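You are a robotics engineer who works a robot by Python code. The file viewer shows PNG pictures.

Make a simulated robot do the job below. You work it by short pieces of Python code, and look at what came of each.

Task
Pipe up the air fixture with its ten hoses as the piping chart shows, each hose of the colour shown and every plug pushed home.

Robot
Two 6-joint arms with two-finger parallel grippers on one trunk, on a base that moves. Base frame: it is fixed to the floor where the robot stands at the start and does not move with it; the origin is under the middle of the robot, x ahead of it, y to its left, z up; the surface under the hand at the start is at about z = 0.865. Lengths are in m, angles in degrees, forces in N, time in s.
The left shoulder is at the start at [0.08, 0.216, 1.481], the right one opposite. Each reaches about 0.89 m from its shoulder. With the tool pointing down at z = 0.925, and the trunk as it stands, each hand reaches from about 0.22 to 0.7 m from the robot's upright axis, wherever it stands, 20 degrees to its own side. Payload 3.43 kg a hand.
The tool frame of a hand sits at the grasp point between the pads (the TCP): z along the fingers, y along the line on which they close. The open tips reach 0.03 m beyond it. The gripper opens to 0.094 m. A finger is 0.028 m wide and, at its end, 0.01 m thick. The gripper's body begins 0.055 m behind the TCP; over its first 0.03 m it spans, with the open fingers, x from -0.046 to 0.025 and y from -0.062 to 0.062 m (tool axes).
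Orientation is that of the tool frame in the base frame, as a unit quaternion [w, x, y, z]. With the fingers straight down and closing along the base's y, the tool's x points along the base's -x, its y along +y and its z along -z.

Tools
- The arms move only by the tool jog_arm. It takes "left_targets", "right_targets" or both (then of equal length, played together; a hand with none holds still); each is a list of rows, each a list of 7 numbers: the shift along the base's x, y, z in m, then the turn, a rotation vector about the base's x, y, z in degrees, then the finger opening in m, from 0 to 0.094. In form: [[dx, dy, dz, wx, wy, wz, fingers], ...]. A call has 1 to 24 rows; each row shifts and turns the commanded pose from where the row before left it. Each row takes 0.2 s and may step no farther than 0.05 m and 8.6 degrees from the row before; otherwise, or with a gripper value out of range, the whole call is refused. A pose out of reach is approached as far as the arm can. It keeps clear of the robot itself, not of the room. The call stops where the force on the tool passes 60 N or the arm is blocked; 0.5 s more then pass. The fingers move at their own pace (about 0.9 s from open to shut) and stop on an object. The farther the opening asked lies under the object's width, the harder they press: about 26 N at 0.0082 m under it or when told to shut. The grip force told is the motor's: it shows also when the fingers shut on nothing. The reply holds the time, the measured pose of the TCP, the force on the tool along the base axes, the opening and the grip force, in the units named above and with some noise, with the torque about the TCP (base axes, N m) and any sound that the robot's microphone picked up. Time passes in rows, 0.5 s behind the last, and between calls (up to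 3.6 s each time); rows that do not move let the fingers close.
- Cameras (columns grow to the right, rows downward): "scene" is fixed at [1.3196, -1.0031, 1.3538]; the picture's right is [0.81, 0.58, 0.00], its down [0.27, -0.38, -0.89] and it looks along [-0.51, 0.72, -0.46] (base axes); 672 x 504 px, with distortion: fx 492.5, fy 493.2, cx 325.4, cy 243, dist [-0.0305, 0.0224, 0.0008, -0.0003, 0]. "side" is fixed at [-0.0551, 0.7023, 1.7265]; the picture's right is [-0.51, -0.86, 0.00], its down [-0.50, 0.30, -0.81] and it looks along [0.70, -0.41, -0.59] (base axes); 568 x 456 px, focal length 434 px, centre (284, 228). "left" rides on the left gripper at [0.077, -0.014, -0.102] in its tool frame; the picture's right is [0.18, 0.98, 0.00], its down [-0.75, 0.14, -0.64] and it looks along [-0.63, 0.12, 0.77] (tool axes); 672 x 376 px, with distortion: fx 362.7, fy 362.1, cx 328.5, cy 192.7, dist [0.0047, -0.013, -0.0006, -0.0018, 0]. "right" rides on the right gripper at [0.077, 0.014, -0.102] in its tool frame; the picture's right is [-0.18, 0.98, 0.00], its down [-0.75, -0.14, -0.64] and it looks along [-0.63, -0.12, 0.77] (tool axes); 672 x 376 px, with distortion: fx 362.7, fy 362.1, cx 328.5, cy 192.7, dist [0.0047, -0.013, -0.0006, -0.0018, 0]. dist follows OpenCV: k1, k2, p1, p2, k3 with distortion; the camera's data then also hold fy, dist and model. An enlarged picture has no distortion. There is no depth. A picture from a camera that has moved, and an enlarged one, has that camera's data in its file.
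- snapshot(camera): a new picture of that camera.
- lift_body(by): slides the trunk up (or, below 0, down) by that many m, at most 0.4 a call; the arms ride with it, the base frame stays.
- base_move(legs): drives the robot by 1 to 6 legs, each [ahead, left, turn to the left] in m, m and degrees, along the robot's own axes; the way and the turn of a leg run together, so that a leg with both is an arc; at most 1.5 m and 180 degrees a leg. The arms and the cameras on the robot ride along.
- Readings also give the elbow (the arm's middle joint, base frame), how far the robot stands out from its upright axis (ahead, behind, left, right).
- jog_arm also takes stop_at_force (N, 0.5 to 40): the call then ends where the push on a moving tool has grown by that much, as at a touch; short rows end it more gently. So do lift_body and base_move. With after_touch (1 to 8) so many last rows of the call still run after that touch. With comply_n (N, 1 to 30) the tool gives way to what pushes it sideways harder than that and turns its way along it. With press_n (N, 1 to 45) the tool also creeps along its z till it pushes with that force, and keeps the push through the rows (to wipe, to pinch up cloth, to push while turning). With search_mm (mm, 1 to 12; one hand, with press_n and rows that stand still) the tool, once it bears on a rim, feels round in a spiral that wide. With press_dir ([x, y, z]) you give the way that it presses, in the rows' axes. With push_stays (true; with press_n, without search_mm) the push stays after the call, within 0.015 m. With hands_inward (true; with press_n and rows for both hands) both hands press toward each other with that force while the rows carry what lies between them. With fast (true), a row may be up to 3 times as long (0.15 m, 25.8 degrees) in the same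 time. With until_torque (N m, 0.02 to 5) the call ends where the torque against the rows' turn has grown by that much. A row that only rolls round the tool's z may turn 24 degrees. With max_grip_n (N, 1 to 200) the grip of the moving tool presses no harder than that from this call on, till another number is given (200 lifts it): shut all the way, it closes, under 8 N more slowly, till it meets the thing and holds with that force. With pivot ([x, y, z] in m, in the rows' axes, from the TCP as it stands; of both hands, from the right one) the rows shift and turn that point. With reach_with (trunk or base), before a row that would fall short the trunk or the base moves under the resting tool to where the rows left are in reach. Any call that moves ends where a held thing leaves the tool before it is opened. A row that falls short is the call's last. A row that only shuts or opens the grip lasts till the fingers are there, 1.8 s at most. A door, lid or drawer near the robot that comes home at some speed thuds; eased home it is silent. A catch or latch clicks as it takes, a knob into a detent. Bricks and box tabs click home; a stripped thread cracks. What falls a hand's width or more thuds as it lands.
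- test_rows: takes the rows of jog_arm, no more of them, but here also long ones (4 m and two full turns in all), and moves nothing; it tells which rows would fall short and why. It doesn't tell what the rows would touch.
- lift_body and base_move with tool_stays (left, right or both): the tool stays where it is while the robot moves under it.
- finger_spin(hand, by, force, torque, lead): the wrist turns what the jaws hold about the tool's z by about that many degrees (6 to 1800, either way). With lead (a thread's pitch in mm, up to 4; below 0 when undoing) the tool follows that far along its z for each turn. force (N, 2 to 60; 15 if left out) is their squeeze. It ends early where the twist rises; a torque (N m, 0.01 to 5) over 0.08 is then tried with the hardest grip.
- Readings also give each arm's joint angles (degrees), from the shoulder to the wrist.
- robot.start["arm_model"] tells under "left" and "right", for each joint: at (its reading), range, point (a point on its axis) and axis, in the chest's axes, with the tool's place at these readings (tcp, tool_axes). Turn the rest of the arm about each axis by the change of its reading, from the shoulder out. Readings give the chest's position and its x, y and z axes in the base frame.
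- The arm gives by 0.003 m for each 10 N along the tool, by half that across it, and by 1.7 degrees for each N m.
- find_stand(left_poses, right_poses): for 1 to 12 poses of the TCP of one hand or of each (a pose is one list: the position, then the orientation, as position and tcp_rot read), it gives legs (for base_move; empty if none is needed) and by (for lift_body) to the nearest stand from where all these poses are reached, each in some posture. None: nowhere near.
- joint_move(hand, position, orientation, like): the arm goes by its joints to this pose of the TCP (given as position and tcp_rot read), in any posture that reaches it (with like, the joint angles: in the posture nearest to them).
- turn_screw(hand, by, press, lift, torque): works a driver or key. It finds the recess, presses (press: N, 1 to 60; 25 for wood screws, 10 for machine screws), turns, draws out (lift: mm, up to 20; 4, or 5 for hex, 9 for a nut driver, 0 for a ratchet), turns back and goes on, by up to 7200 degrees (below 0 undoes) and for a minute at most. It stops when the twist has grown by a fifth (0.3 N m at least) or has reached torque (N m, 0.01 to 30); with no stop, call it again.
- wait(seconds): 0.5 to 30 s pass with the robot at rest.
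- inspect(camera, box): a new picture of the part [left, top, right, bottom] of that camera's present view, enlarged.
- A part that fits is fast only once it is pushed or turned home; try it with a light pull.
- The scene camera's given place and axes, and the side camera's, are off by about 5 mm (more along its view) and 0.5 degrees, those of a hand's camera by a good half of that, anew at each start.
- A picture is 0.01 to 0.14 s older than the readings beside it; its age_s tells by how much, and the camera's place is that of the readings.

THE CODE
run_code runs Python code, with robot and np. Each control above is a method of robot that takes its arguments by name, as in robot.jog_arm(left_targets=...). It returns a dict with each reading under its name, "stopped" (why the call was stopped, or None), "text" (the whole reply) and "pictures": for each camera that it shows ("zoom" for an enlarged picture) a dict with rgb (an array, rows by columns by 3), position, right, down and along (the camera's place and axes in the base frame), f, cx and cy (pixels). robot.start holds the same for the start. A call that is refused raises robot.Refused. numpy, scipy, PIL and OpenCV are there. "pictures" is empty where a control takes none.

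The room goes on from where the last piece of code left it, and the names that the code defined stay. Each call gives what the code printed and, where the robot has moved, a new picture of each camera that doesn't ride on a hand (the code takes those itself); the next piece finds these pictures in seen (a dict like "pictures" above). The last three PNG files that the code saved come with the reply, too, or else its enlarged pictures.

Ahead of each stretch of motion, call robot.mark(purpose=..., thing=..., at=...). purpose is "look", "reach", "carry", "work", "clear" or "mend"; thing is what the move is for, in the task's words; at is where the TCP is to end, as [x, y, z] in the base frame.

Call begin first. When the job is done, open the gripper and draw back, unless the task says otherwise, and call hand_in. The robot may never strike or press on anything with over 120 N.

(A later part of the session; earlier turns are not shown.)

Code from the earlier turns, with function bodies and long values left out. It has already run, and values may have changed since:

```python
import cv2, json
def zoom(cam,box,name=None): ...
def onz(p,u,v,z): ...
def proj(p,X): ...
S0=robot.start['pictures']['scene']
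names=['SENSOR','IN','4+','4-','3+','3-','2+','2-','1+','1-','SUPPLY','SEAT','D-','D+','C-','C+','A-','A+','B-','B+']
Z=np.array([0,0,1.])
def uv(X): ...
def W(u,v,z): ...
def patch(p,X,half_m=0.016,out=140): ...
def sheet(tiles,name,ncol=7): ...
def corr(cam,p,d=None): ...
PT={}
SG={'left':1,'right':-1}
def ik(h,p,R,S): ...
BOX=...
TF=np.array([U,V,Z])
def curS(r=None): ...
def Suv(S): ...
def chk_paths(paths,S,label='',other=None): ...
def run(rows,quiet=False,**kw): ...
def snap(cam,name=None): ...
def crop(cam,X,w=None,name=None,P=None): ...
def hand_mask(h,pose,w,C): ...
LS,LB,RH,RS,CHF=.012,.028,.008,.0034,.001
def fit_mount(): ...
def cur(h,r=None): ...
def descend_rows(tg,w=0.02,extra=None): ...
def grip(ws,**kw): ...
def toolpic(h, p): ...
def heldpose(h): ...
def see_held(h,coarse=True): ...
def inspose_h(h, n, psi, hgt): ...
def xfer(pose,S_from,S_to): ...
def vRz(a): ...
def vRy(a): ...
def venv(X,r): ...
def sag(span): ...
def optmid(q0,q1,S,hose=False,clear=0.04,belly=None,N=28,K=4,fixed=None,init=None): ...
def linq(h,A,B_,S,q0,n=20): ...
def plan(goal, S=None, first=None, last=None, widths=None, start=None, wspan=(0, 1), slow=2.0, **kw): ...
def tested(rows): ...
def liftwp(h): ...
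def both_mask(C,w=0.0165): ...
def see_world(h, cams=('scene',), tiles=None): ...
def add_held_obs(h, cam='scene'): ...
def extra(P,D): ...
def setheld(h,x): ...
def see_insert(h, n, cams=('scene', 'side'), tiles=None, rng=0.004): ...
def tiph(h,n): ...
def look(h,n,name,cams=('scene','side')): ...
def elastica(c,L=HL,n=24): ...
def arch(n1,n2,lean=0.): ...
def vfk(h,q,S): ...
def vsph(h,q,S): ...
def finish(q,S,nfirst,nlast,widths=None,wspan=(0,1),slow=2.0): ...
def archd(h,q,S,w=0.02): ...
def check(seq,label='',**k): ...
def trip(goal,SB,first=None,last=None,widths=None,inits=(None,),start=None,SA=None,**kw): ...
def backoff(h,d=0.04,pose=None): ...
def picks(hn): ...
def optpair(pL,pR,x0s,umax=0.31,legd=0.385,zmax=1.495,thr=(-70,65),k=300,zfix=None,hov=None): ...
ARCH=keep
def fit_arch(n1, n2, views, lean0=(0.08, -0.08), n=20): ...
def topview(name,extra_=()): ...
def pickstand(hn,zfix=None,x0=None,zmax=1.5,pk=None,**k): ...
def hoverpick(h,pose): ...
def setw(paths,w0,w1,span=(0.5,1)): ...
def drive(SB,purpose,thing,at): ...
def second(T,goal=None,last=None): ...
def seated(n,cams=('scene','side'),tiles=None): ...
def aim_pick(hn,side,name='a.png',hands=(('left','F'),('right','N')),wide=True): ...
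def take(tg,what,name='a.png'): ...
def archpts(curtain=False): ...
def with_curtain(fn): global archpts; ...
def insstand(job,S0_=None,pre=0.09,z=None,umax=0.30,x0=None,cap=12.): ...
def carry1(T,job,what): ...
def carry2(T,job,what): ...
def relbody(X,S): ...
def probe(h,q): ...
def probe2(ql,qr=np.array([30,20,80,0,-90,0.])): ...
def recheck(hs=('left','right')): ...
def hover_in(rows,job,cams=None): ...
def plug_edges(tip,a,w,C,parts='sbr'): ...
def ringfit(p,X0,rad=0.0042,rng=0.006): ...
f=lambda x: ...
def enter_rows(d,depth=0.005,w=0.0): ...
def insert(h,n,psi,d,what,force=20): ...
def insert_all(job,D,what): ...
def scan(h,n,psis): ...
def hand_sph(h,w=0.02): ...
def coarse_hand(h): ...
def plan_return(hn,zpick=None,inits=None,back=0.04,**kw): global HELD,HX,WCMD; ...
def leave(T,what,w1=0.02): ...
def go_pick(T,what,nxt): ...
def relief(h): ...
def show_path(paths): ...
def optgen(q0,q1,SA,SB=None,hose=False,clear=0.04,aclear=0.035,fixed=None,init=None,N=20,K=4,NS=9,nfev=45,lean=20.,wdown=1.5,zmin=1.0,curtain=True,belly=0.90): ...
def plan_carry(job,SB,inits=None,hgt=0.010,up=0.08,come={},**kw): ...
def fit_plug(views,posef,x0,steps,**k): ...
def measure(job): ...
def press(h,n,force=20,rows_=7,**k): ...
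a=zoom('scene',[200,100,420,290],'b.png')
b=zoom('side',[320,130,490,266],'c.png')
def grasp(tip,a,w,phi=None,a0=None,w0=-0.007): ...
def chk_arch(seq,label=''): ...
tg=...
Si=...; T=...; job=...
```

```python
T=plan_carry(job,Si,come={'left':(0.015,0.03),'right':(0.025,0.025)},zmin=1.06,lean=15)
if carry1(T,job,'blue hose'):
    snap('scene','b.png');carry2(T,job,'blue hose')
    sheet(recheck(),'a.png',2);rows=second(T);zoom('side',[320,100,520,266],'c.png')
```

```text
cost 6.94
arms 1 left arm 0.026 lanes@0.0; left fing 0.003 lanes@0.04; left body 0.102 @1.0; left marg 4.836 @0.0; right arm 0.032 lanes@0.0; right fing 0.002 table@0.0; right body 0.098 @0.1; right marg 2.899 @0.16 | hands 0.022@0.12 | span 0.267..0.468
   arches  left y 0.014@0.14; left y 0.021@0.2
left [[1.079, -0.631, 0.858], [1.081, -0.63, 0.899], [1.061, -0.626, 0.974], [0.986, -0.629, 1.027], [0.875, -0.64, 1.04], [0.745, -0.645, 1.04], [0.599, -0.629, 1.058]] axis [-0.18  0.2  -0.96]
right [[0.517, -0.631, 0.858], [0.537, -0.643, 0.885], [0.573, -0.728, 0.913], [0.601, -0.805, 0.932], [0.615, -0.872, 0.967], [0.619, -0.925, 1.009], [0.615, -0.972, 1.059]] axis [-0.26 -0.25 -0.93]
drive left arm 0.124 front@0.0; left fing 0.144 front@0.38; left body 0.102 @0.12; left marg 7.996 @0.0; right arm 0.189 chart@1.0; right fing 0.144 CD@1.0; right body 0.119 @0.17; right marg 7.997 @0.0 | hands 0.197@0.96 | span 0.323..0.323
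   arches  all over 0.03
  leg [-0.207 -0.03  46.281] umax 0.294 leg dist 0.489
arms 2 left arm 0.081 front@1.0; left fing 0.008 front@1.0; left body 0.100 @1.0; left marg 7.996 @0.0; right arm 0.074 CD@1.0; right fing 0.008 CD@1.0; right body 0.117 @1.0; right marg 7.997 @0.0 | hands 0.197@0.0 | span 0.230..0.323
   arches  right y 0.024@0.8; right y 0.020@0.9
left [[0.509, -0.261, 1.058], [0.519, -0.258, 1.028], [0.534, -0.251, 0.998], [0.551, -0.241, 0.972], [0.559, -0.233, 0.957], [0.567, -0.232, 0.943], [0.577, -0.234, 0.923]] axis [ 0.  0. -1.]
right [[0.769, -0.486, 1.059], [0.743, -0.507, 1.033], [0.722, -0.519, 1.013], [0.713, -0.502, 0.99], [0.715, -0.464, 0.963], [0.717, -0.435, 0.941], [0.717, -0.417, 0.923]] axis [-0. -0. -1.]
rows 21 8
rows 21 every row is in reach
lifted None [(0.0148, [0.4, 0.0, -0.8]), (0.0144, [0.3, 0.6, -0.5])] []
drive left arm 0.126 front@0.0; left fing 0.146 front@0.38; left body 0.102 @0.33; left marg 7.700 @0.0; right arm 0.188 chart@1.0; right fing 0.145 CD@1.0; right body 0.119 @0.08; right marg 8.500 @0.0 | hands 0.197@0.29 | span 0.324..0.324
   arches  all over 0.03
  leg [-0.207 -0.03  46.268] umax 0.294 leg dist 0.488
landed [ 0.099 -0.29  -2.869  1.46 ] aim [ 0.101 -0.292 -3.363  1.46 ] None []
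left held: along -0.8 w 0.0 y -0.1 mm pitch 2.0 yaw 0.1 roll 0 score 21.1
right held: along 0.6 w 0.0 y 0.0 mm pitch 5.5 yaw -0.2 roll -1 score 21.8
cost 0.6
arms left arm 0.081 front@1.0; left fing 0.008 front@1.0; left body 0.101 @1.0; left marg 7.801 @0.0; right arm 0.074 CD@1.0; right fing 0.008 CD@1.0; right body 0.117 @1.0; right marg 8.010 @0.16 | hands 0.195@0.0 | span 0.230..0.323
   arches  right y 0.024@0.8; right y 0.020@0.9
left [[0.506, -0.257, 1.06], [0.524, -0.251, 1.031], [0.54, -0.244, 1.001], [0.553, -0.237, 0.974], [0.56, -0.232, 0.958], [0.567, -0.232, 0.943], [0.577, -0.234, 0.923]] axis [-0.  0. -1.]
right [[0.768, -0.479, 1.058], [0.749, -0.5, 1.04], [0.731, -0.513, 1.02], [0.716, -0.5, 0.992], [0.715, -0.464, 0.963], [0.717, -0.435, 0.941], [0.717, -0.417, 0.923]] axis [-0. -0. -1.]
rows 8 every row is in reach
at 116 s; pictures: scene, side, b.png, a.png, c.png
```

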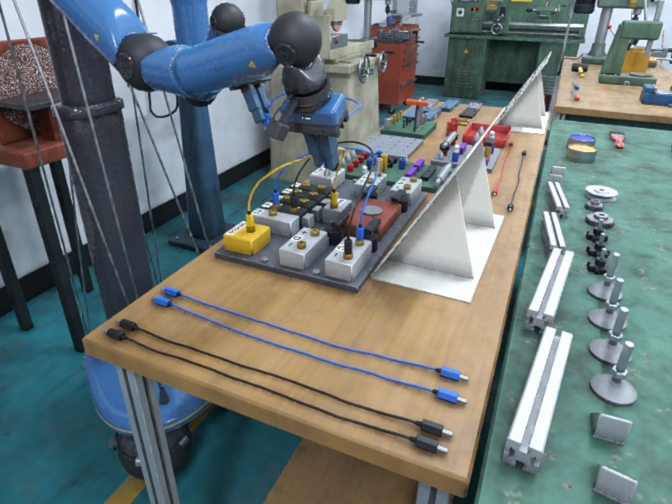

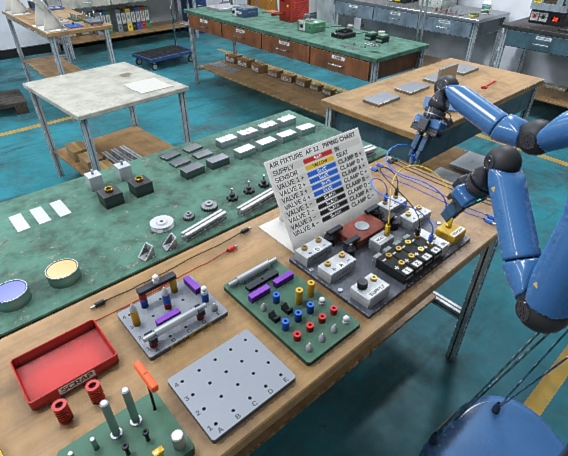

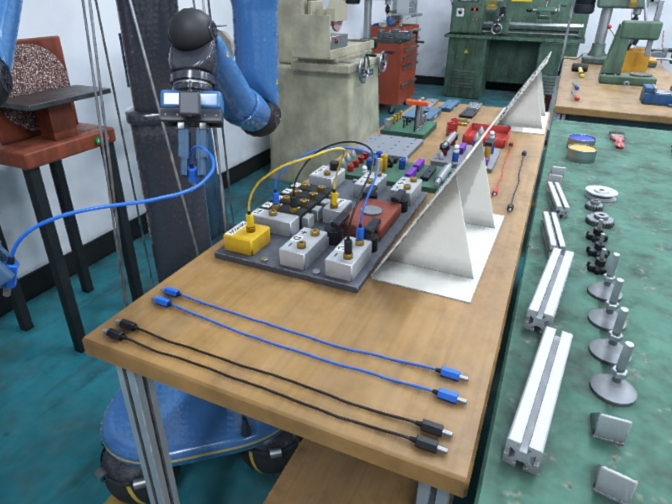

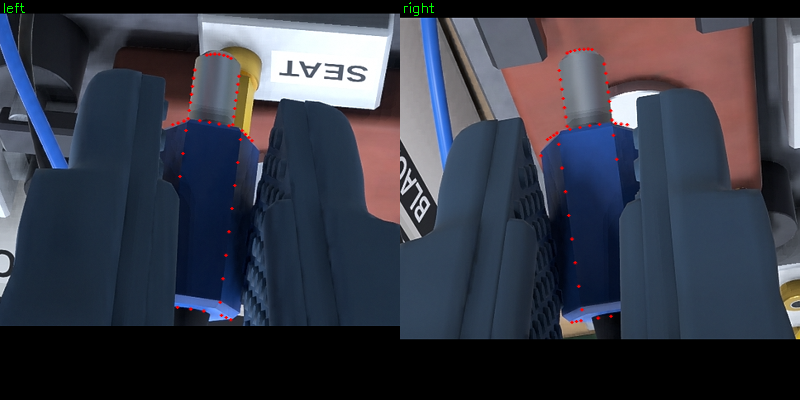

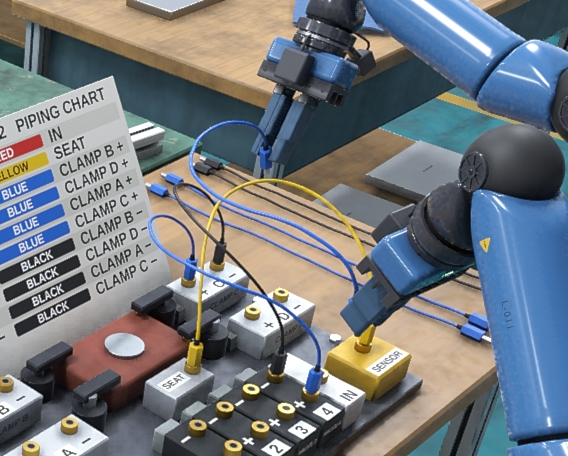

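```python
D=hover_in(rows,job)
```

```text
hover None [(0.0148, [1.2, 0.8, 0.7]), (0.0144, [-0.3, 1.2, 0.2])] []
   outline fit [ 0. -1.] -> [ 0.4 -3. ] 13.7
   outline fit [-0.6  0.2] -> [-0.4  0.3] 24.4
left 2+ left: ring 0.89 [-0.4 -2.4] plug 21 [0.1 0. ] ok | scene: ring 0.46 [0. 0.] plug 0 [0. 0.] NO | side: ring 0.79 [0. 0.] plug 0 [0. 0.] NO 
   tip-socket (u,v,z) mm [ 0.06  3.19 10.82] sd [1.74 0.37 0.96] by readings [-0.5  0.8 10.7] resid 0.8
   outline fit [-3.2 -0.4] -> [-1.8 -0.8] 18.3
right D+ right: ring 0.79 [-1.8 -0.8] plug 21 [0.2 0.1] ok | scene: ring 0.94 [ 0.  -0.2] plug 8 [1.3 0.7] NO | side: ring 0.95 [0. 0.] plug 23 [-1.2 -0.7] ok 
   tip-socket (u,v,z) mm [-0.25  1.85 11.59] sd [0.18 0.5  0.37] by readings [-1.9  2.  11.5] resid 0.5
at 119 s; pictures: scene, side, a.png, b.png, c.png
```

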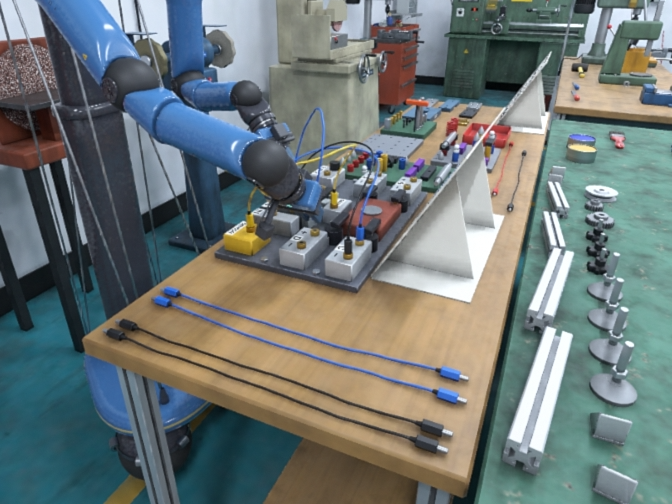

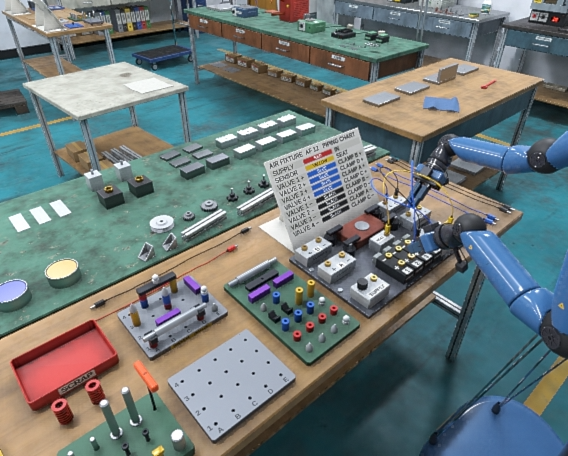

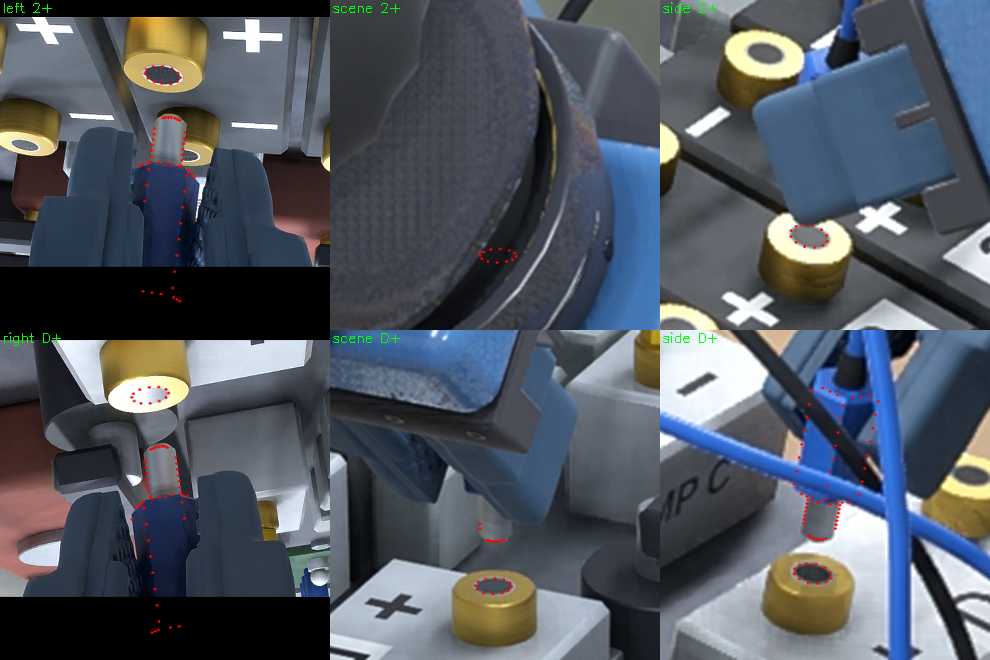

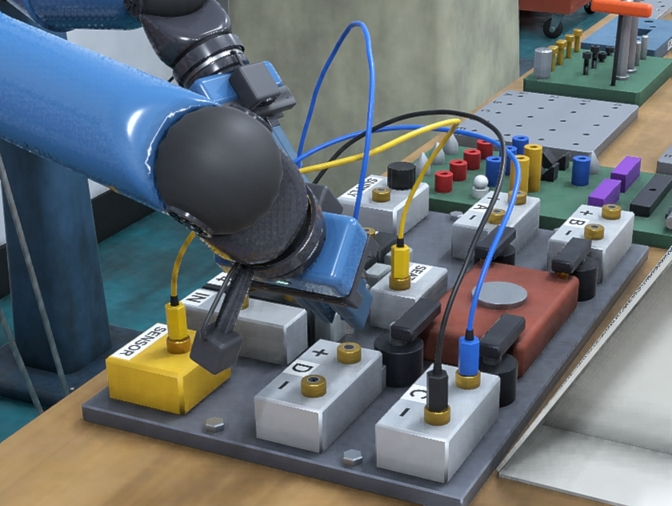

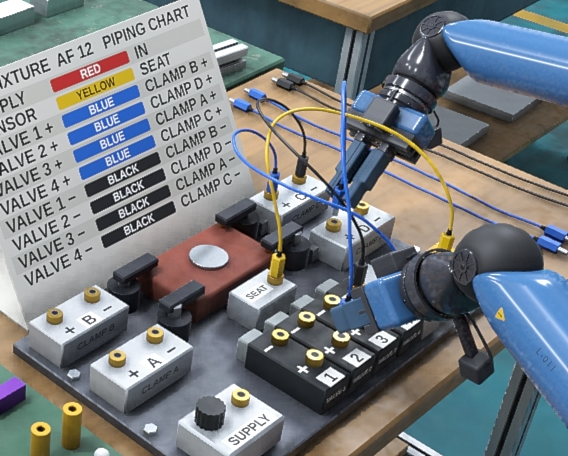

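```python
USED={'SEAT','SENSOR','4+','4-','C+','C-'}
def pnp_shift(h,tiles=None,maxd=0.26):
    P=snap(h);Pc=corr(h,P);H,Wd=P['rgb'].shape[:2];mk=hand_mask(h,cur(h),0.0165,Pc['position']);O=[]
    for n in names:
        if n in USED or (PT[n]-Pc['position'])@Pc['along']<0.05 or np.linalg.norm(PT[n]-Pc['position'])>maxd: continue
        c=proj(Pc,PT[n])[0]
        if not(15<c[0]<Wd-15 and 12<c[1]<H-12) or mk(PT[n]+np.array([[0,0,0],[.004,0,0],[-.004,0,0],[0,.004,0],[0,-.004,0]])).any(): continue
        pc=corr(h,crop(h,PT[n],P=P));X,sc=ringfit(pc,PT[n],rng=0.006)
        if tiles is not None:
            t,c,s=patch(pc,X);cv2.drawMarker(t,(70,70),(255,0,0),cv2.MARKER_CROSS,7,1);cv2.putText(t,f'{n} {sc:.2f}',(2,12),0,0.45,(0,255,0),1);tiles.append(t)
        if sc>0.78: O.append((n,X))
    C=Pc['position'];A=[];b=[]
    for n,X in O:
        r_=(X-C)/np.linalg.norm(X-C);e1=np.cross(r_,Z);e1/=np.linalg.norm(e1);e2=np.cross(r_,e1)
        for e_ in(e1,e2): A.append(e_/0.00035);b.append(e_@(PT[n]-X)/0.00035)
    A=np.array(A+list(np.eye(3)/0.002));b=np.array(b+[0,0,0]);d=np.linalg.lstsq(A,b,rcond=None)[0]
    sd=np.sqrt(np.diag(TF@np.linalg.inv(A.T@A)@TF.T));print(h,'pnp',[n for n,_ in O],'shift',np.round(uv(d)*1000,1),'sd',np.round(sd*1000,2),'resid',np.round(np.abs(A@d-b).max(),1))
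    return d,sd
tl=[]
for h,(n,ps) in job.items():
    d,sd=pnp_shift(h,tl);print('   tip-socket',np.round(tiph(h,n)+uv(d)*1000,2))
sheet(tl,'a.png')
```

```text
left pnp ['IN', '3+', '3-', '2+', '1+', '1-'] shift [0.1 2.4 0.2] sd [0.41 0.18 0.23] resid 1.2
   tip-socket [-0.47  3.21 10.86]
   outline fit [-2.6  0.2] -> [-2.  -1.2] 18.9
   outline fit [-3.2 -0.4] -> [-1.9 -0.5] 12.9
right pnp ['IN'] shift [ 1.9  1.  -0.1] sd [0.99 1.68 0.65] resid 0.8
   tip-socket [ 0.02  3.   11.37]
at 119 s; pictures: a.png
```

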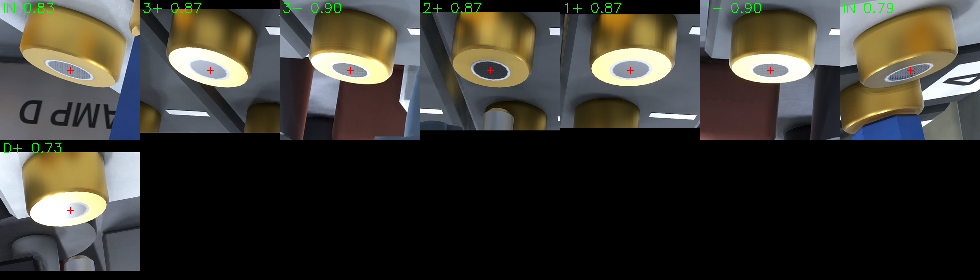

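```python
def mate(job,D,what,force=17):
    h,(n,ps)=list(job.items())[-1]
    robot.mark(purpose='work',thing=f'{what} plugs into '+' and '.join(v[0] for v in job.values()),at=[float(a) for a in inspose_h(h,n,ps,-0.012)[0]])
    z0={h:cur(h)[0][2] for h in job};r=run({h:enter_rows(D[h]) for h in job},stop_at_force=12,quiet=True);ok=not r['stopped']
    for h in job:
        F=np.array(r[h+'_contact_force']);t=(D[h][2]+cur(h)[0][2]-z0[h])*1000;print(h,'entered: depth',round(t,1),'F',F)
        if F[2]>7 or np.linalg.norm(F[:2])>7: ok=False
    if ok:
        for h,(n,ps) in job.items():
            ok=press(h,n,force,6)
            if not ok: break
            USED.add(n)
    sheet(sum([look(h,n,None) for h,(n,ps) in job.items()],[]),'a.png',3);print('ALL SNAPPED' if ok else 'NOT DONE');return ok
D['left']=W(-0.0004,0.0032,0.01085)
mate(job,D,'blue hose')
a=zoom('scene',[200,90,420,280],'b.png');b=zoom('side',[320,130,490,276],'c.png')
```

```text
left entered: depth -3.0 F [0.  0.7 4.1]
right entered: depth -3.4 F [0.  0.4 4.8]
left 2+ pressed: sank -10.4 F [-0.2, 1.8, 10.0] ['heard: snap'] None
right D+ pressed: sank -9.3 F [-1.1, -0.6, 9.8] ['heard: snap'] None
ALL SNAPPED
at 123 s; pictures: scene, side, a.png, b.png, c.png
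```

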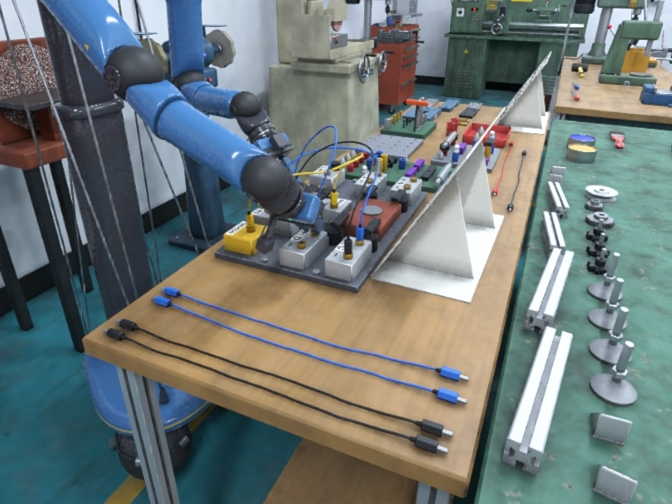

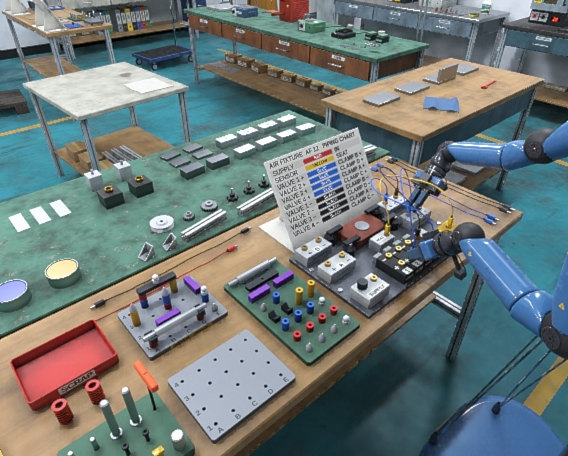

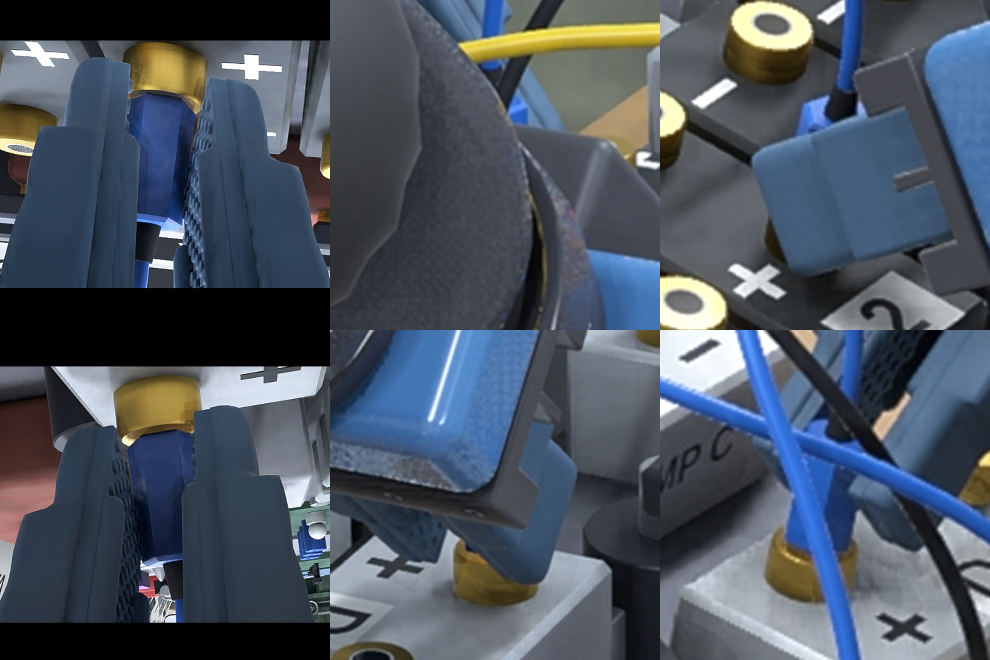

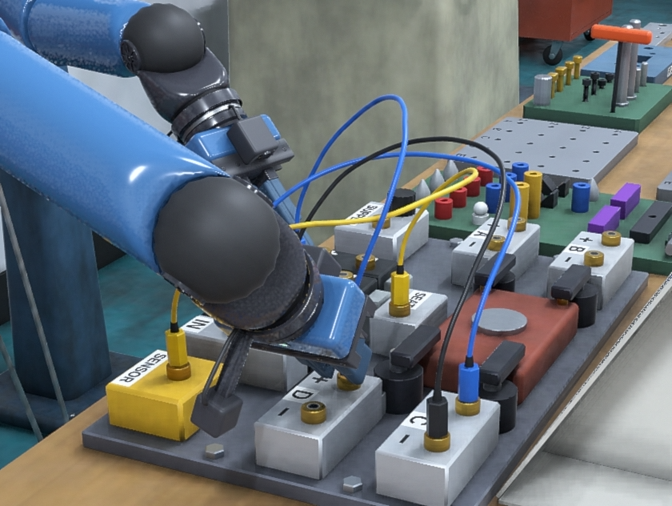

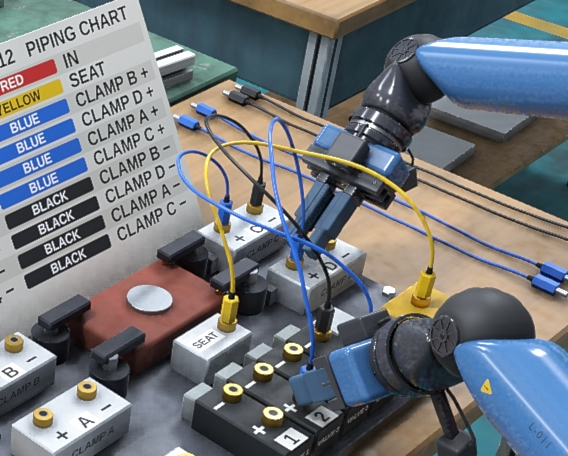

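```python
ARCH['b2']=fit_arch('2+','D+',[(corr('scene',a),[(298,205),(305,175),(325,135),(355,108),(385,97),(403,110),(403,150),(392,195),(372,245),(360,280)]),(corr('side',b),[(310,350),(309,310),(300,265),(288,220),(275,170),(270,135),(277,118),(290,135),(300,170),(303,205)])],lean0=(0.04,))
topview('a.png')
scan('left','2-',range(-105,-44,15));scan('right','D-',range(60,121,15))
T=plan_return('k2',back=0.06)
```

```text
2+ D+ cost 30.1 [[0.577, -0.234, 0.949], [0.585, -0.234, 0.995], [0.607, -0.238, 1.036], [0.639, -0.253, 1.067], [0.673, -0.277, 1.087], [0.706, -0.309, 1.098], [0.732, -0.348, 1.096], [0.746, -0.387, 1.076], [0.742, -0.413, 1.038], [0.728, -0.42, 0.994], [0.717, -0.417, 0.949]]
left 2- -105 {'b2': 0.017} front 0.035
left 2- -90 {'b2': 0.016} knob 0.024
left 2- -75 {'b2': 0.015} knob 0.029
left 2- -60 {'b2': 0.009} front 0.035
left 2- -45 {'b2': 0.0} front 0.044
right D- 60 {} front 0.061
right D- 75 {} CD 0.069
right D- 90 {} lanes 0.069
right D- 105 {} CD 0.065
right D- 120 {} CD 0.057
stand [  0.307  -0.471 -52.21    1.462] margin 6.9
cost 4.37
arms 1 left arm 0.058 front@0.0; left fing -0.002 front@0.0; left body 0.097 @0.57; left marg 21.432 @0.45; right arm 0.051 CD@0.0; right fing -0.000 CD@0.0; right body 0.102 @1.0; right marg 7.917 @0.57 | hands 0.183@1.0 | span 0.229..0.361
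   arches  left b2 0.000@0.02; right b2 0.001@0.0
left [[0.576, -0.237, 0.899], [0.543, -0.227, 0.936], [0.547, -0.196, 0.956], [0.572, -0.154, 0.976], [0.609, -0.107, 1.003], [0.655, -0.06, 1.035], [0.709, -0.007, 1.075]] axis [ 0.25  0.93 -0.28]
right [[0.716, -0.417, 0.901], [0.715, -0.456, 0.936], [0.676, -0.499, 0.962], [0.614, -0.512, 0.992], [0.567, -0.483, 1.002], [0.538, -0.438, 0.993], [0.506, -0.376, 0.972]] axis [-0.06 -0.58 -0.81]
drive left arm 0.128 chart@0.62; left fing 0.056 chart@0.62; left body 0.107 @0.21; left marg 22.873 @0.0; right arm 0.156 front@0.25; right fing 0.073 front@0.25; right body 0.102 @0.25; right marg 7.999 @0.0 | hands 0.183@0.46 | span 0.361..0.361
   arches  all over 0.03
  leg [  0.278  -0.066 -49.318] umax 0.307 leg dist 0.386
arms 2 left arm 0.048 lanes2@1.0; left fing 0.011 lanes2@1.0; left body 0.107 @0.0; left marg 19.985 @1.0; right arm 0.055 lanes2@1.0; right fing 0.011 lanes2@1.0; right body 0.098 @1.0; right marg 3.625 @1.0 | hands 0.014@1.0 | span 0.354..0.444
   arches  all over 0.03
left [[0.92, -0.751, 1.075], [0.964, -0.757, 1.038], [1.001, -0.762, 1.006], [1.031, -0.764, 0.976], [1.058, -0.765, 0.944], [1.077, -0.765, 0.908], [1.079, -0.768, 0.882]] axis [ 1.   -0.01  0.  ]
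right [[0.507, -0.837, 0.972], [0.551, -0.866, 0.945], [0.583, -0.884, 0.929], [0.603, -0.89, 0.921], [0.605, -0.876, 0.915], [0.578, -0.828, 0.901], [0.54, -0.768, 0.882]] axis [-1.   -0.02  0.  ]
rows 16 12
at 123 s; pictures: a.png
```

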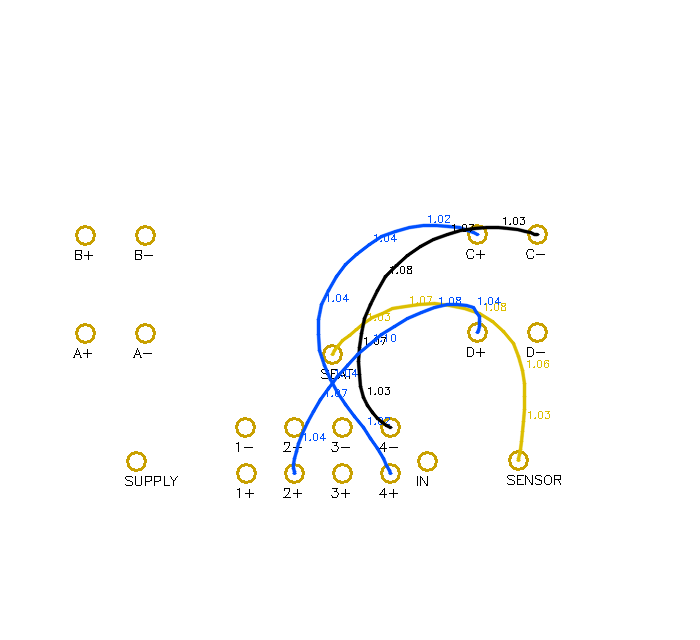

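```python
def qof(h,u,v,z,R,S): return ik(h,W(u,v,z),R,S)[0]
S=curS();qr=ik('right',*backoff('right',0.08),S)[0];print(qr)
T2=plan_return('k2',back=0.06,inits=[{'left':np.array([20,10,120,0,-90,-90.]),'right':np.array([-15,25,60,25,-85,-50.])}])
```

```text
[  11.9048   38.8439   45.2122   46.1985  -96.749  -104.6487]
stand [  0.307  -0.471 -52.21    1.462] margin 6.9
cost 39.37
arms 1 left arm 0.058 front@0.0; left fing -0.002 front@0.0; left body 0.099 @0.41; left marg 21.893 @0.31; right arm 0.051 CD@0.0; right fing -0.000 CD@0.0; right body 0.105 @1.0; right marg 7.801 @0.63 | hands 0.121@1.0 | span 0.229..0.339
   arches  left b2 0.001@0.0; right b2 0.001@0.0
left [[0.576, -0.237, 0.899], [0.54, -0.213, 0.947], [0.563, -0.163, 0.969], [0.599, -0.118, 0.993], [0.629, -0.091, 1.013], [0.682, -0.052, 1.05], [0.739, -0.019, 1.093]] axis [ 0.25  0.97 -0.04]
right [[0.716, -0.417, 0.901], [0.698, -0.474, 0.962], [0.625, -0.481, 1.047], [0.58, -0.414, 1.031], [0.609, -0.399, 0.993], [0.666, -0.376, 0.993], [0.662, -0.38, 1.039]] axis [-0.21 -0.4  -0.89]
drive left arm 0.128 chart@0.54; left fing 0.052 chart@0.58; left body 0.106 @0.0; left marg 26.912 @0.0; right arm 0.206 headsR@0.08; right fing 0.122 headsR@0.04; right body 0.105 @0.04; right marg 15.217 @0.0 | hands 0.121@1.0 | span 0.302..0.302
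   arches  right y -0.001@0.12; right y 0.012@0.21
  leg [  0.278  -0.066 -49.318] umax 0.307 leg dist 0.386
arms 2 left arm 0.048 lanes2@1.0; left fing 0.011 lanes2@1.0; left body 0.106 @0.0; left marg 18.545 @0.82; right arm 0.055 lanes2@1.0; right fing 0.011 lanes2@1.0; right body 0.097 @0.49; right marg 3.625 @1.0 | hands 0.014@1.0 | span 0.302..0.444
   arches  all over 0.03
left [[0.929, -0.781, 1.093], [0.983, -0.776, 1.05], [1.032, -0.771, 1.012], [1.086, -0.781, 0.964], [1.124, -0.787, 0.944], [1.13, -0.781, 0.928], [1.079, -0.768, 0.882]] axis [ 1.   -0.01  0.  ]
right [[0.606, -0.957, 1.039], [0.624, -0.944, 1.027], [0.637, -0.925, 1.028], [0.661, -0.895, 1.008], [0.655, -0.86, 0.971], [0.616, -0.818, 0.931], [0.54, -0.768, 0.882]] axis [-1.   -0.02 -0.  ]
rows 24 17
at 123 s; pictures: none, as the robot has not moved
```

```python
T2=plan_return('k2',back=0.06,inits=[{'left':np.array([20,10,120,0,-90,-90.]),'right':np.array([2,25,55,25,-90,-55.])}])
```

```text
stand [  0.307  -0.471 -52.21    1.462] margin 6.9
cost 3.23
arms 1 left arm 0.058 front@0.0; left fing -0.002 front@0.0; left body 0.098 @0.55; left marg 22.229 @0.41; right arm 0.051 CD@0.0; right fing -0.000 CD@0.0; right body 0.116 @0.94; right marg 7.998 @1.0 | hands 0.201@0.0 | span 0.229..0.460
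   arches  left b2 0.000@0.02; right b2 0.001@0.0
left [[0.576, -0.237, 0.899], [0.547, -0.229, 0.931], [0.547, -0.194, 0.954], [0.577, -0.146, 0.976], [0.618, -0.1, 1.005], [0.663, -0.056, 1.04], [0.714, -0.011, 1.083]] axis [ 0.06  0.94 -0.32]
right [[0.716, -0.417, 0.901], [0.716, -0.45, 0.931], [0.721, -0.486, 0.947], [0.718, -0.512, 0.955], [0.71, -0.524, 0.96], [0.703, -0.528, 0.964], [0.698, -0.53, 0.966]] axis [-0.39 -0.57 -0.72]
drive left arm 0.132 chart@0.58; left fing 0.059 chart@0.58; left body 0.107 @0.21; left marg 23.065 @0.0; right arm 0.150 CD@0.0; right fing 0.068 CD@0.0; right body 0.116 @0.83; right marg 7.998 @0.0 | hands 0.287@0.25 | span 0.460..0.460
   arches  all over 0.03
  leg [  0.278  -0.066 -49.318] umax 0.307 leg dist 0.386
arms 2 left arm 0.048 lanes2@1.0; left fing 0.011 lanes2@1.0; left body 0.107 @0.0; left marg 19.985 @1.0; right arm 0.055 lanes2@1.0; right fing 0.011 lanes2@1.0; right body 0.098 @1.0; right marg 3.625 @1.0 | hands 0.014@1.0 | span 0.383..0.460
   arches  all over 0.03
left [[0.92, -0.756, 1.083], [0.953, -0.755, 1.048], [0.985, -0.754, 1.011], [1.015, -0.754, 0.974], [1.043, -0.757, 0.938], [1.065, -0.762, 0.907], [1.079, -0.768, 0.882]] axis [ 1.   -0.01  0.  ]
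right [[0.516, -1.083, 0.966], [0.546, -1.042, 0.949], [0.568, -0.992, 0.938], [0.581, -0.936, 0.929], [0.579, -0.878, 0.916], [0.565, -0.821, 0.9], [0.54, -0.768, 0.882]] axis [-1.   -0.02  0.  ]
rows 14 11
at 123 s; pictures: none, as the robot has not moved
```

```python
T=T2
if go_pick(T,'blue hose','black hose'):
    tg=aim_pick('k2',0.0012)
    for h in SG: print(h,'to go',np.round(uv(tg[h][0]-cur(h)[0])*1000,1))
    a=zoom('scene',[200,90,420,280],'b.png');b=zoom('side',[320,130,490,276],'c.png')
```

```text
rows 14 every row is in reach
preload [[0.6, 1.8, 8.9], [-1.1, -0.6, 9.8]]
forces [0.4, -0.3, 0.2] [0.6, 1.4, 0.8] [] {'left': array([1.2, 1.2, 0.7]), 'right': array([-0.6, -0.3, -0.8])}
drive left arm 0.130 chart@0.58; left fing 0.057 chart@0.62; left body 0.107 @0.88; left marg 22.800 @0.0; right arm 0.148 CD@0.0; right fing 0.067 CD@0.0; right body 0.116 @0.67; right marg 8.000 @0.0 | hands 0.286@0.88 | span 0.463..0.463
   arches  all over 0.03
  leg [  0.277  -0.066 -49.318] umax 0.307 leg dist 0.386
landed [  0.303  -0.471 -52.03    1.461] aim [  0.307  -0.471 -52.21    1.462] None []
cost 1.68
arms left arm 0.048 lanes2@1.0; left fing 0.011 lanes2@1.0; left body 0.107 @0.0; left marg 18.628 @1.0; right arm 0.055 lanes2@1.0; right fing 0.011 lanes2@1.0; right body 0.098 @1.0; right marg -0.039 @1.0 | hands 0.014@1.0 | span 0.394..0.462
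   arches  all over 0.03
left [[0.918, -0.751, 1.084], [0.955, -0.755, 1.046], [0.99, -0.758, 1.008], [1.024, -0.761, 0.971], [1.052, -0.763, 0.936], [1.07, -0.765, 0.906], [1.079, -0.768, 0.882]] axis [ 1.   -0.01  0.  ]
right [[0.514, -1.081, 0.965], [0.54, -1.038, 0.948], [0.561, -0.99, 0.935], [0.575, -0.937, 0.925], [0.576, -0.879, 0.915], [0.564, -0.822, 0.9], [0.54, -0.768, 0.882]] axis [-1.   -0.02  0.  ]
rows 11 every row is in reach
hover None [0.7, -0.4, -0.4] [-0.6, 0.0, 0.5]
left k2F seen off [ 1.1 -0.5  0. ] yaw 0.7 score 22.7
right k2N seen off [-0.2 -0.   0. ] yaw -0.9 score 22.7
left to go [ -0.4  -0.9 -24.1]
right to go [-21.8  -2.3 -23.8]
at 134 s; pictures: scene, side, a.png, b.png, c.png
```

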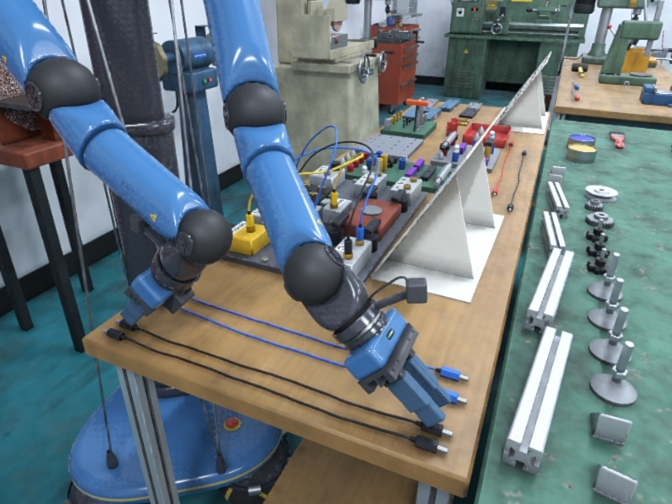

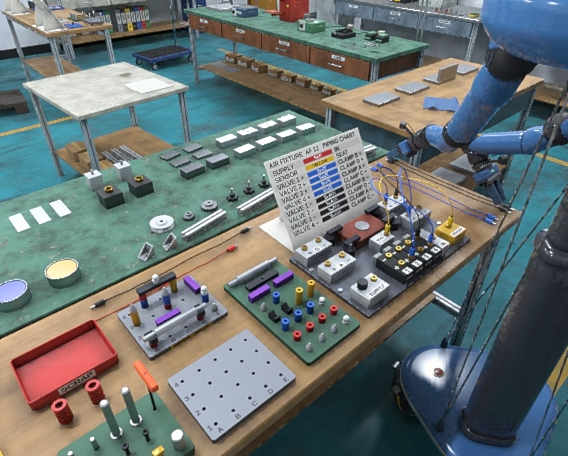

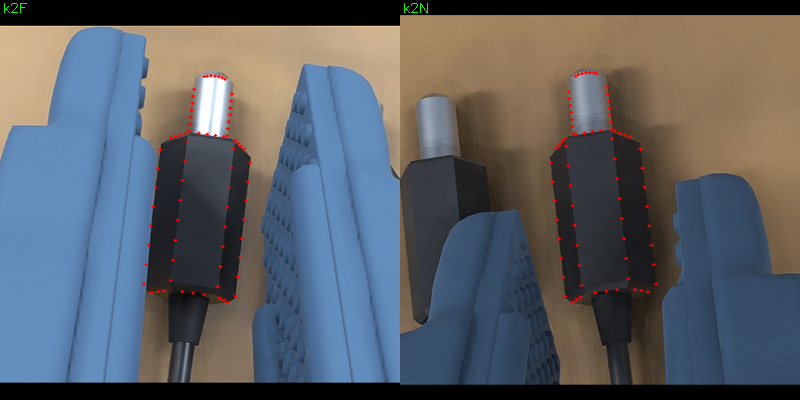

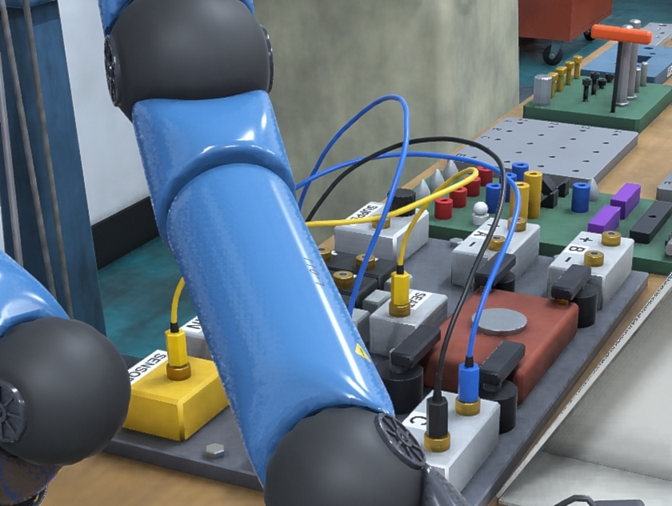

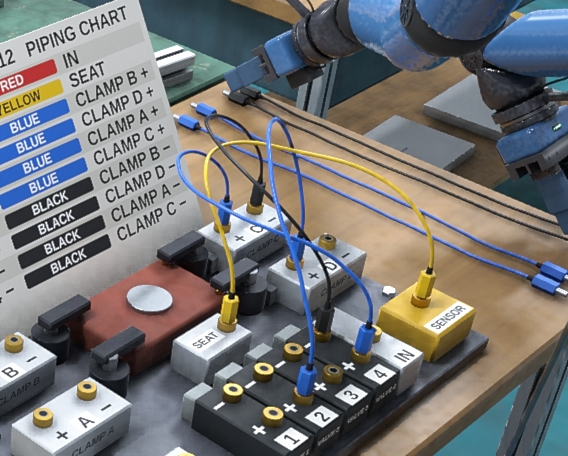

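```python
ARCH['y']=fit_arch('SEAT','SENSOR',[(corr('scene',a),[(176,310),(181,285),(310,223),(350,221),(400,211),(440,192),(470,178),(474,172),(455,177),(425,200),(408,235),(401,265)]),(corr('side',b),[(431,260),(430,230),(412,200),(380,178),(340,163),(300,151),(260,144),(225,146),(208,162),(207,190),(218,225),(229,265),(231,290)])],lean0=(0.12,))
topview('b.png')
if take(tg,'black hose'):
    BOX['lanes2']=([.51,-.81,.85],[1.085,-.787,.866])
    job={'left':('2-',-72),'right':('D-',90)};Si=insstand(job)
    T=plan_carry(job,Si,come={'left':(0.03,0.025),'right':(0.015,0.028)},zmin=1.06,lean=15)
```

```text
SEAT SENSOR cost 44.1 [[0.696, -0.272, 0.949], [0.71, -0.27, 0.993], [0.74, -0.276, 1.028], [0.771, -0.304, 1.048], [0.778, -0.348, 1.052], [0.758, -0.39, 1.045], [0.723, -0.419, 1.037], [0.68, -0.436, 1.033], [0.637, -0.45, 1.022], [0.603, -0.459, 0.993], [0.589, -0.458, 0.949]]
descend left arm 0.024 lanes2@1.0; left fing -0.013 lanes2@0.98; left body 0.116 @0.0; left marg 4.485 @1.0; right arm 0.031 lanes2@1.0; right fing -0.013 lanes2@1.0; right body 0.098 @0.0; right marg 3.516 @0.0 | hands 0.014@0.0 | span 0.447..0.468
   arches  all over 0.03
rows 6 every row is in reach
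down None {'left': array([0.2, 0.4, 0.8]), 'right': array([-0.7, -0.4, -0.1])} {'left': array([ 0.5, -0.5, -1. ]), 'right': array([ 0.5, -2.8,  0.6])}
grip [(0.0141, 25.8, [-1.4, -1.1, 1.4]), (0.0147, 25.9, [-0.1, 0.6, -1.1])]
left held: along -0.7 w -0.7 y 0.1 mm pitch 2.2 yaw 0.7 roll -1 score 22.1
right held: along 1.6 w -1.1 y -0.3 mm pitch 2.0 yaw 0.3 roll 1 score 23.4
stand [ 0.071 -0.366  5.039  1.461]
   left ('2-', -72) [  3  15  77  42 -85 -82] m=30 env knob 0.031 body 0.109 {'b2': np.float64(0.014)}
   right ('D-', 90) [  13   40   34   47  -85 -107] m=12 env lanes 0.069 body 0.120 {}
cost 4.94
arms 1 left arm 0.025 lanes2@0.0; left fing 0.002 table@0.0; left body 0.113 @1.0; left marg 0.303 @0.0; right arm 0.033 lanes2@0.0; right fing 0.001 lanes2@0.0; right body 0.098 @0.14; right marg 3.287 @0.0 | hands 0.027@0.16 | span 0.366..0.469
   arches  all over 0.03
left [[1.079, -0.767, 0.857], [1.08, -0.767, 0.88], [1.105, -0.761, 0.929], [1.091, -0.764, 0.967], [1.033, -0.774, 1.004], [0.945, -0.788, 1.054], [0.845, -0.807, 1.113]] axis [ 0.07  0.16 -0.98]
right [[0.517, -0.77, 0.858], [0.528, -0.771, 0.876], [0.572, -0.828, 0.907], [0.595, -0.909, 0.922], [0.599, -0.981, 0.953], [0.596, -1.04, 0.999], [0.591, -1.091, 1.059]] axis [-0.33 -0.03 -0.94]
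drive left arm 0.138 chart@0.33; left fing 0.118 chart@0.42; left body 0.113 @0.0; left marg 7.975 @0.0; right arm 0.189 chart@1.0; right fing 0.141 headsR@1.0; right body 0.119 @0.17; right marg 7.994 @0.0 | hands 0.317@0.17 | span 0.366..0.366
   arches  all over 0.03
  leg [-0.264  0.002 57.058] umax 0.303 leg dist 0.39
arms 2 left arm 0.049 knob@1.0; left fing 0.008 front@1.0; left body 0.109 @1.0; left marg 7.975 @0.0; right arm 0.091 lanes@1.0; right fing 0.008 CD@1.0; right body 0.119 @0.0; right marg 7.994 @0.0 | hands 0.248@1.0 | span 0.261..0.366
   arches  left b2 0.025@0.8; left b2 0.018@1.0
left [[0.65, -0.095, 1.113], [0.641, -0.113, 1.087], [0.636, -0.131, 1.051], [0.629, -0.157, 1.008], [0.62, -0.188, 0.968], [0.617, -0.214, 0.94], [0.623, -0.234, 0.923]] axis [-0. -0. -1.]
right [[0.75, -0.462, 1.059], [0.747, -0.469, 1.041], [0.742, -0.477, 1.019], [0.733, -0.485, 0.992], [0.723, -0.49, 0.965], [0.718, -0.487, 0.942], [0.717, -0.477, 0.923]] axis [-0.  0. -1.]
rows 18 9
at 136 s; pictures: scene, side, b.png, a.png
```

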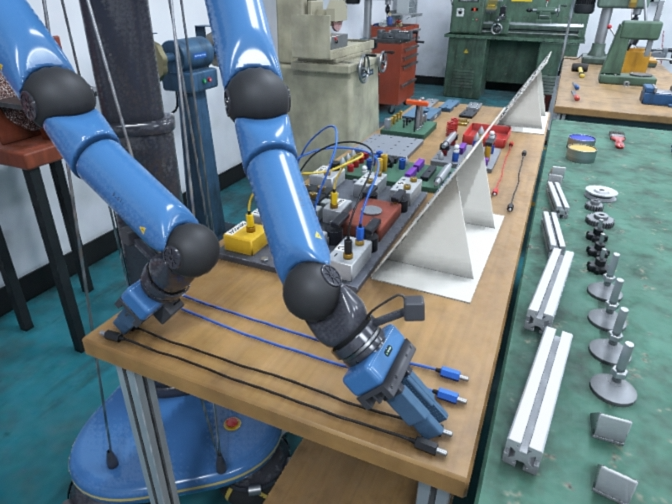

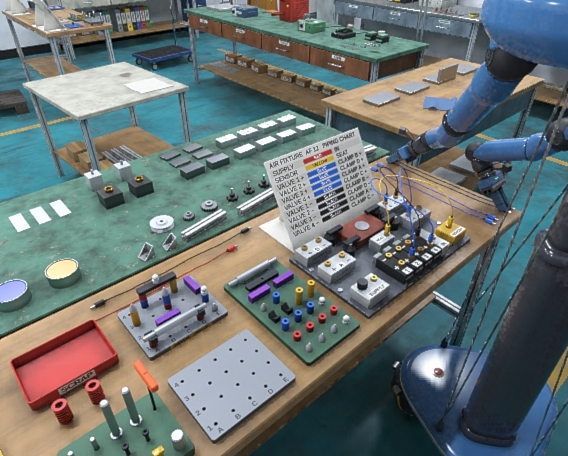

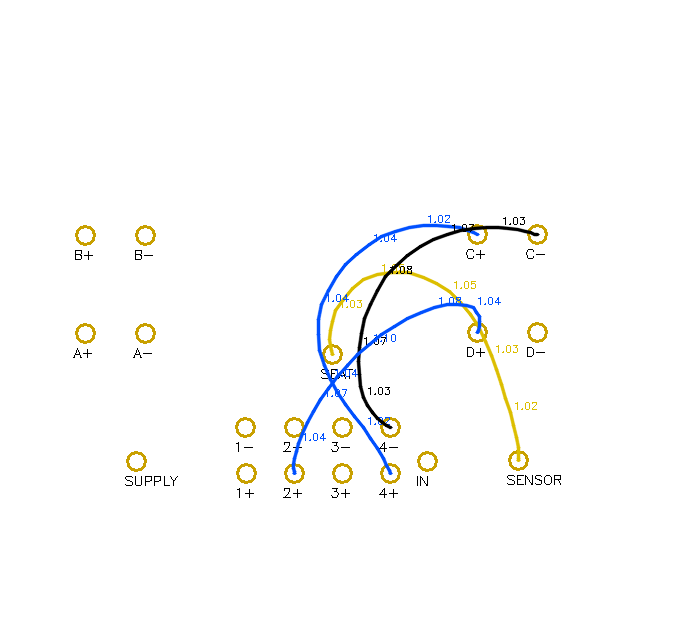

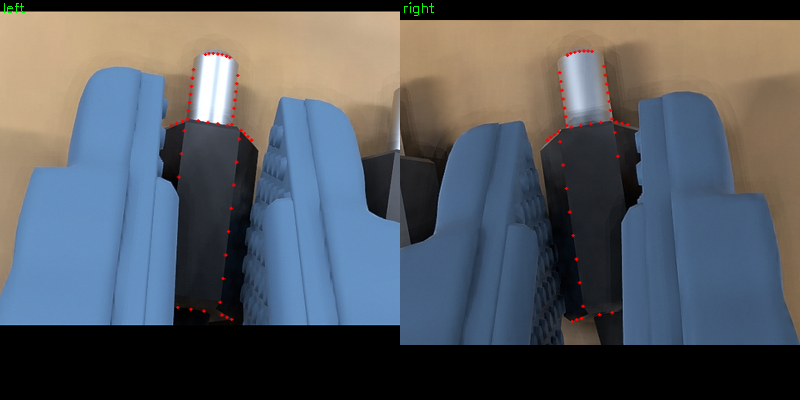

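```python
Sc=corr('scene',S0);legs_=[uv(onz(Sc,*q,0.0)) for q in[(84,350),(28,328),(135,292),(215,248),(180,248)]];print(legs_)
dmin=min(np.hypot(p[0]-Suv(Si)[0],p[1]-Suv(Si)[1]) for p in legs_);print(dmin)
if dmin>0.5 and carry1(T,job,'black hose'):
    snap('scene','b.png');carry2(T,job,'black hose')
    sheet(recheck(),'a.png',2);rows=second(T);zoom('side',[320,100,520,266],'c.png')
```

```text
[array([-0.4828, -0.1807,  0.    ]), array([-0.833 , -0.1791,  0.    ]), array([-0.611 ,  0.2493,  0.    ]), array([-0.5275,  0.8041,  0.    ]), array([-0.7128,  0.7173,  0.    ])]
0.5838073846989463
rows 18 every row is in reach
lifted None [(0.0141, [-0.3, -0.2, 0.3]), (0.0147, [0.2, 0.1, 0.2])] []
drive left arm 0.140 chart@0.33; left fing 0.122 chart@0.42; left body 0.113 @0.17; left marg 7.700 @0.0; right arm 0.188 chart@1.0; right fing 0.143 headsR@1.0; right body 0.119 @0.12; right marg 8.100 @0.0 | hands 0.317@0.83 | span 0.367..0.367
   arches  all over 0.03
  leg [-0.265  0.002 57.062] umax 0.303 leg dist 0.39
landed [ 0.072 -0.365  5.218  1.461] aim [ 0.071 -0.366  5.039  1.461] None []
left held: along -0.4 w -0.7 y -0.1 mm pitch 4.6 yaw 0.1 roll 2 score 22.3
right held: along 1.7 w -0.8 y -0.1 mm pitch 6.5 yaw -0.1 roll 0 score 22.8
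cost 0.45
arms left arm 0.049 knob@1.0; left fing 0.008 front@1.0; left body 0.109 @1.0; left marg 7.731 @0.0; right arm 0.091 lanes@1.0; right fing 0.008 CD@1.0; right body 0.119 @0.0; right marg 8.107 @0.0 | hands 0.248@1.0 | span 0.261..0.365
   arches  left b2 0.024@0.8; left b2 0.018@1.0
left [[0.652, -0.095, 1.116], [0.646, -0.119, 1.078], [0.638, -0.144, 1.039], [0.629, -0.17, 1.001], [0.619, -0.196, 0.963], [0.618, -0.216, 0.939], [0.623, -0.234, 0.923]] axis [-0. -0. -1.]
right [[0.753, -0.461, 1.058], [0.747, -0.468, 1.033], [0.74, -0.475, 1.008], [0.731, -0.482, 0.984], [0.722, -0.489, 0.96], [0.718, -0.486, 0.94], [0.717, -0.477, 0.923]] axis [ 0. -0. -1.]
rows 8 every row is in reach
at 144 s; pictures: scene, side, b.png, a.png, c.png
```

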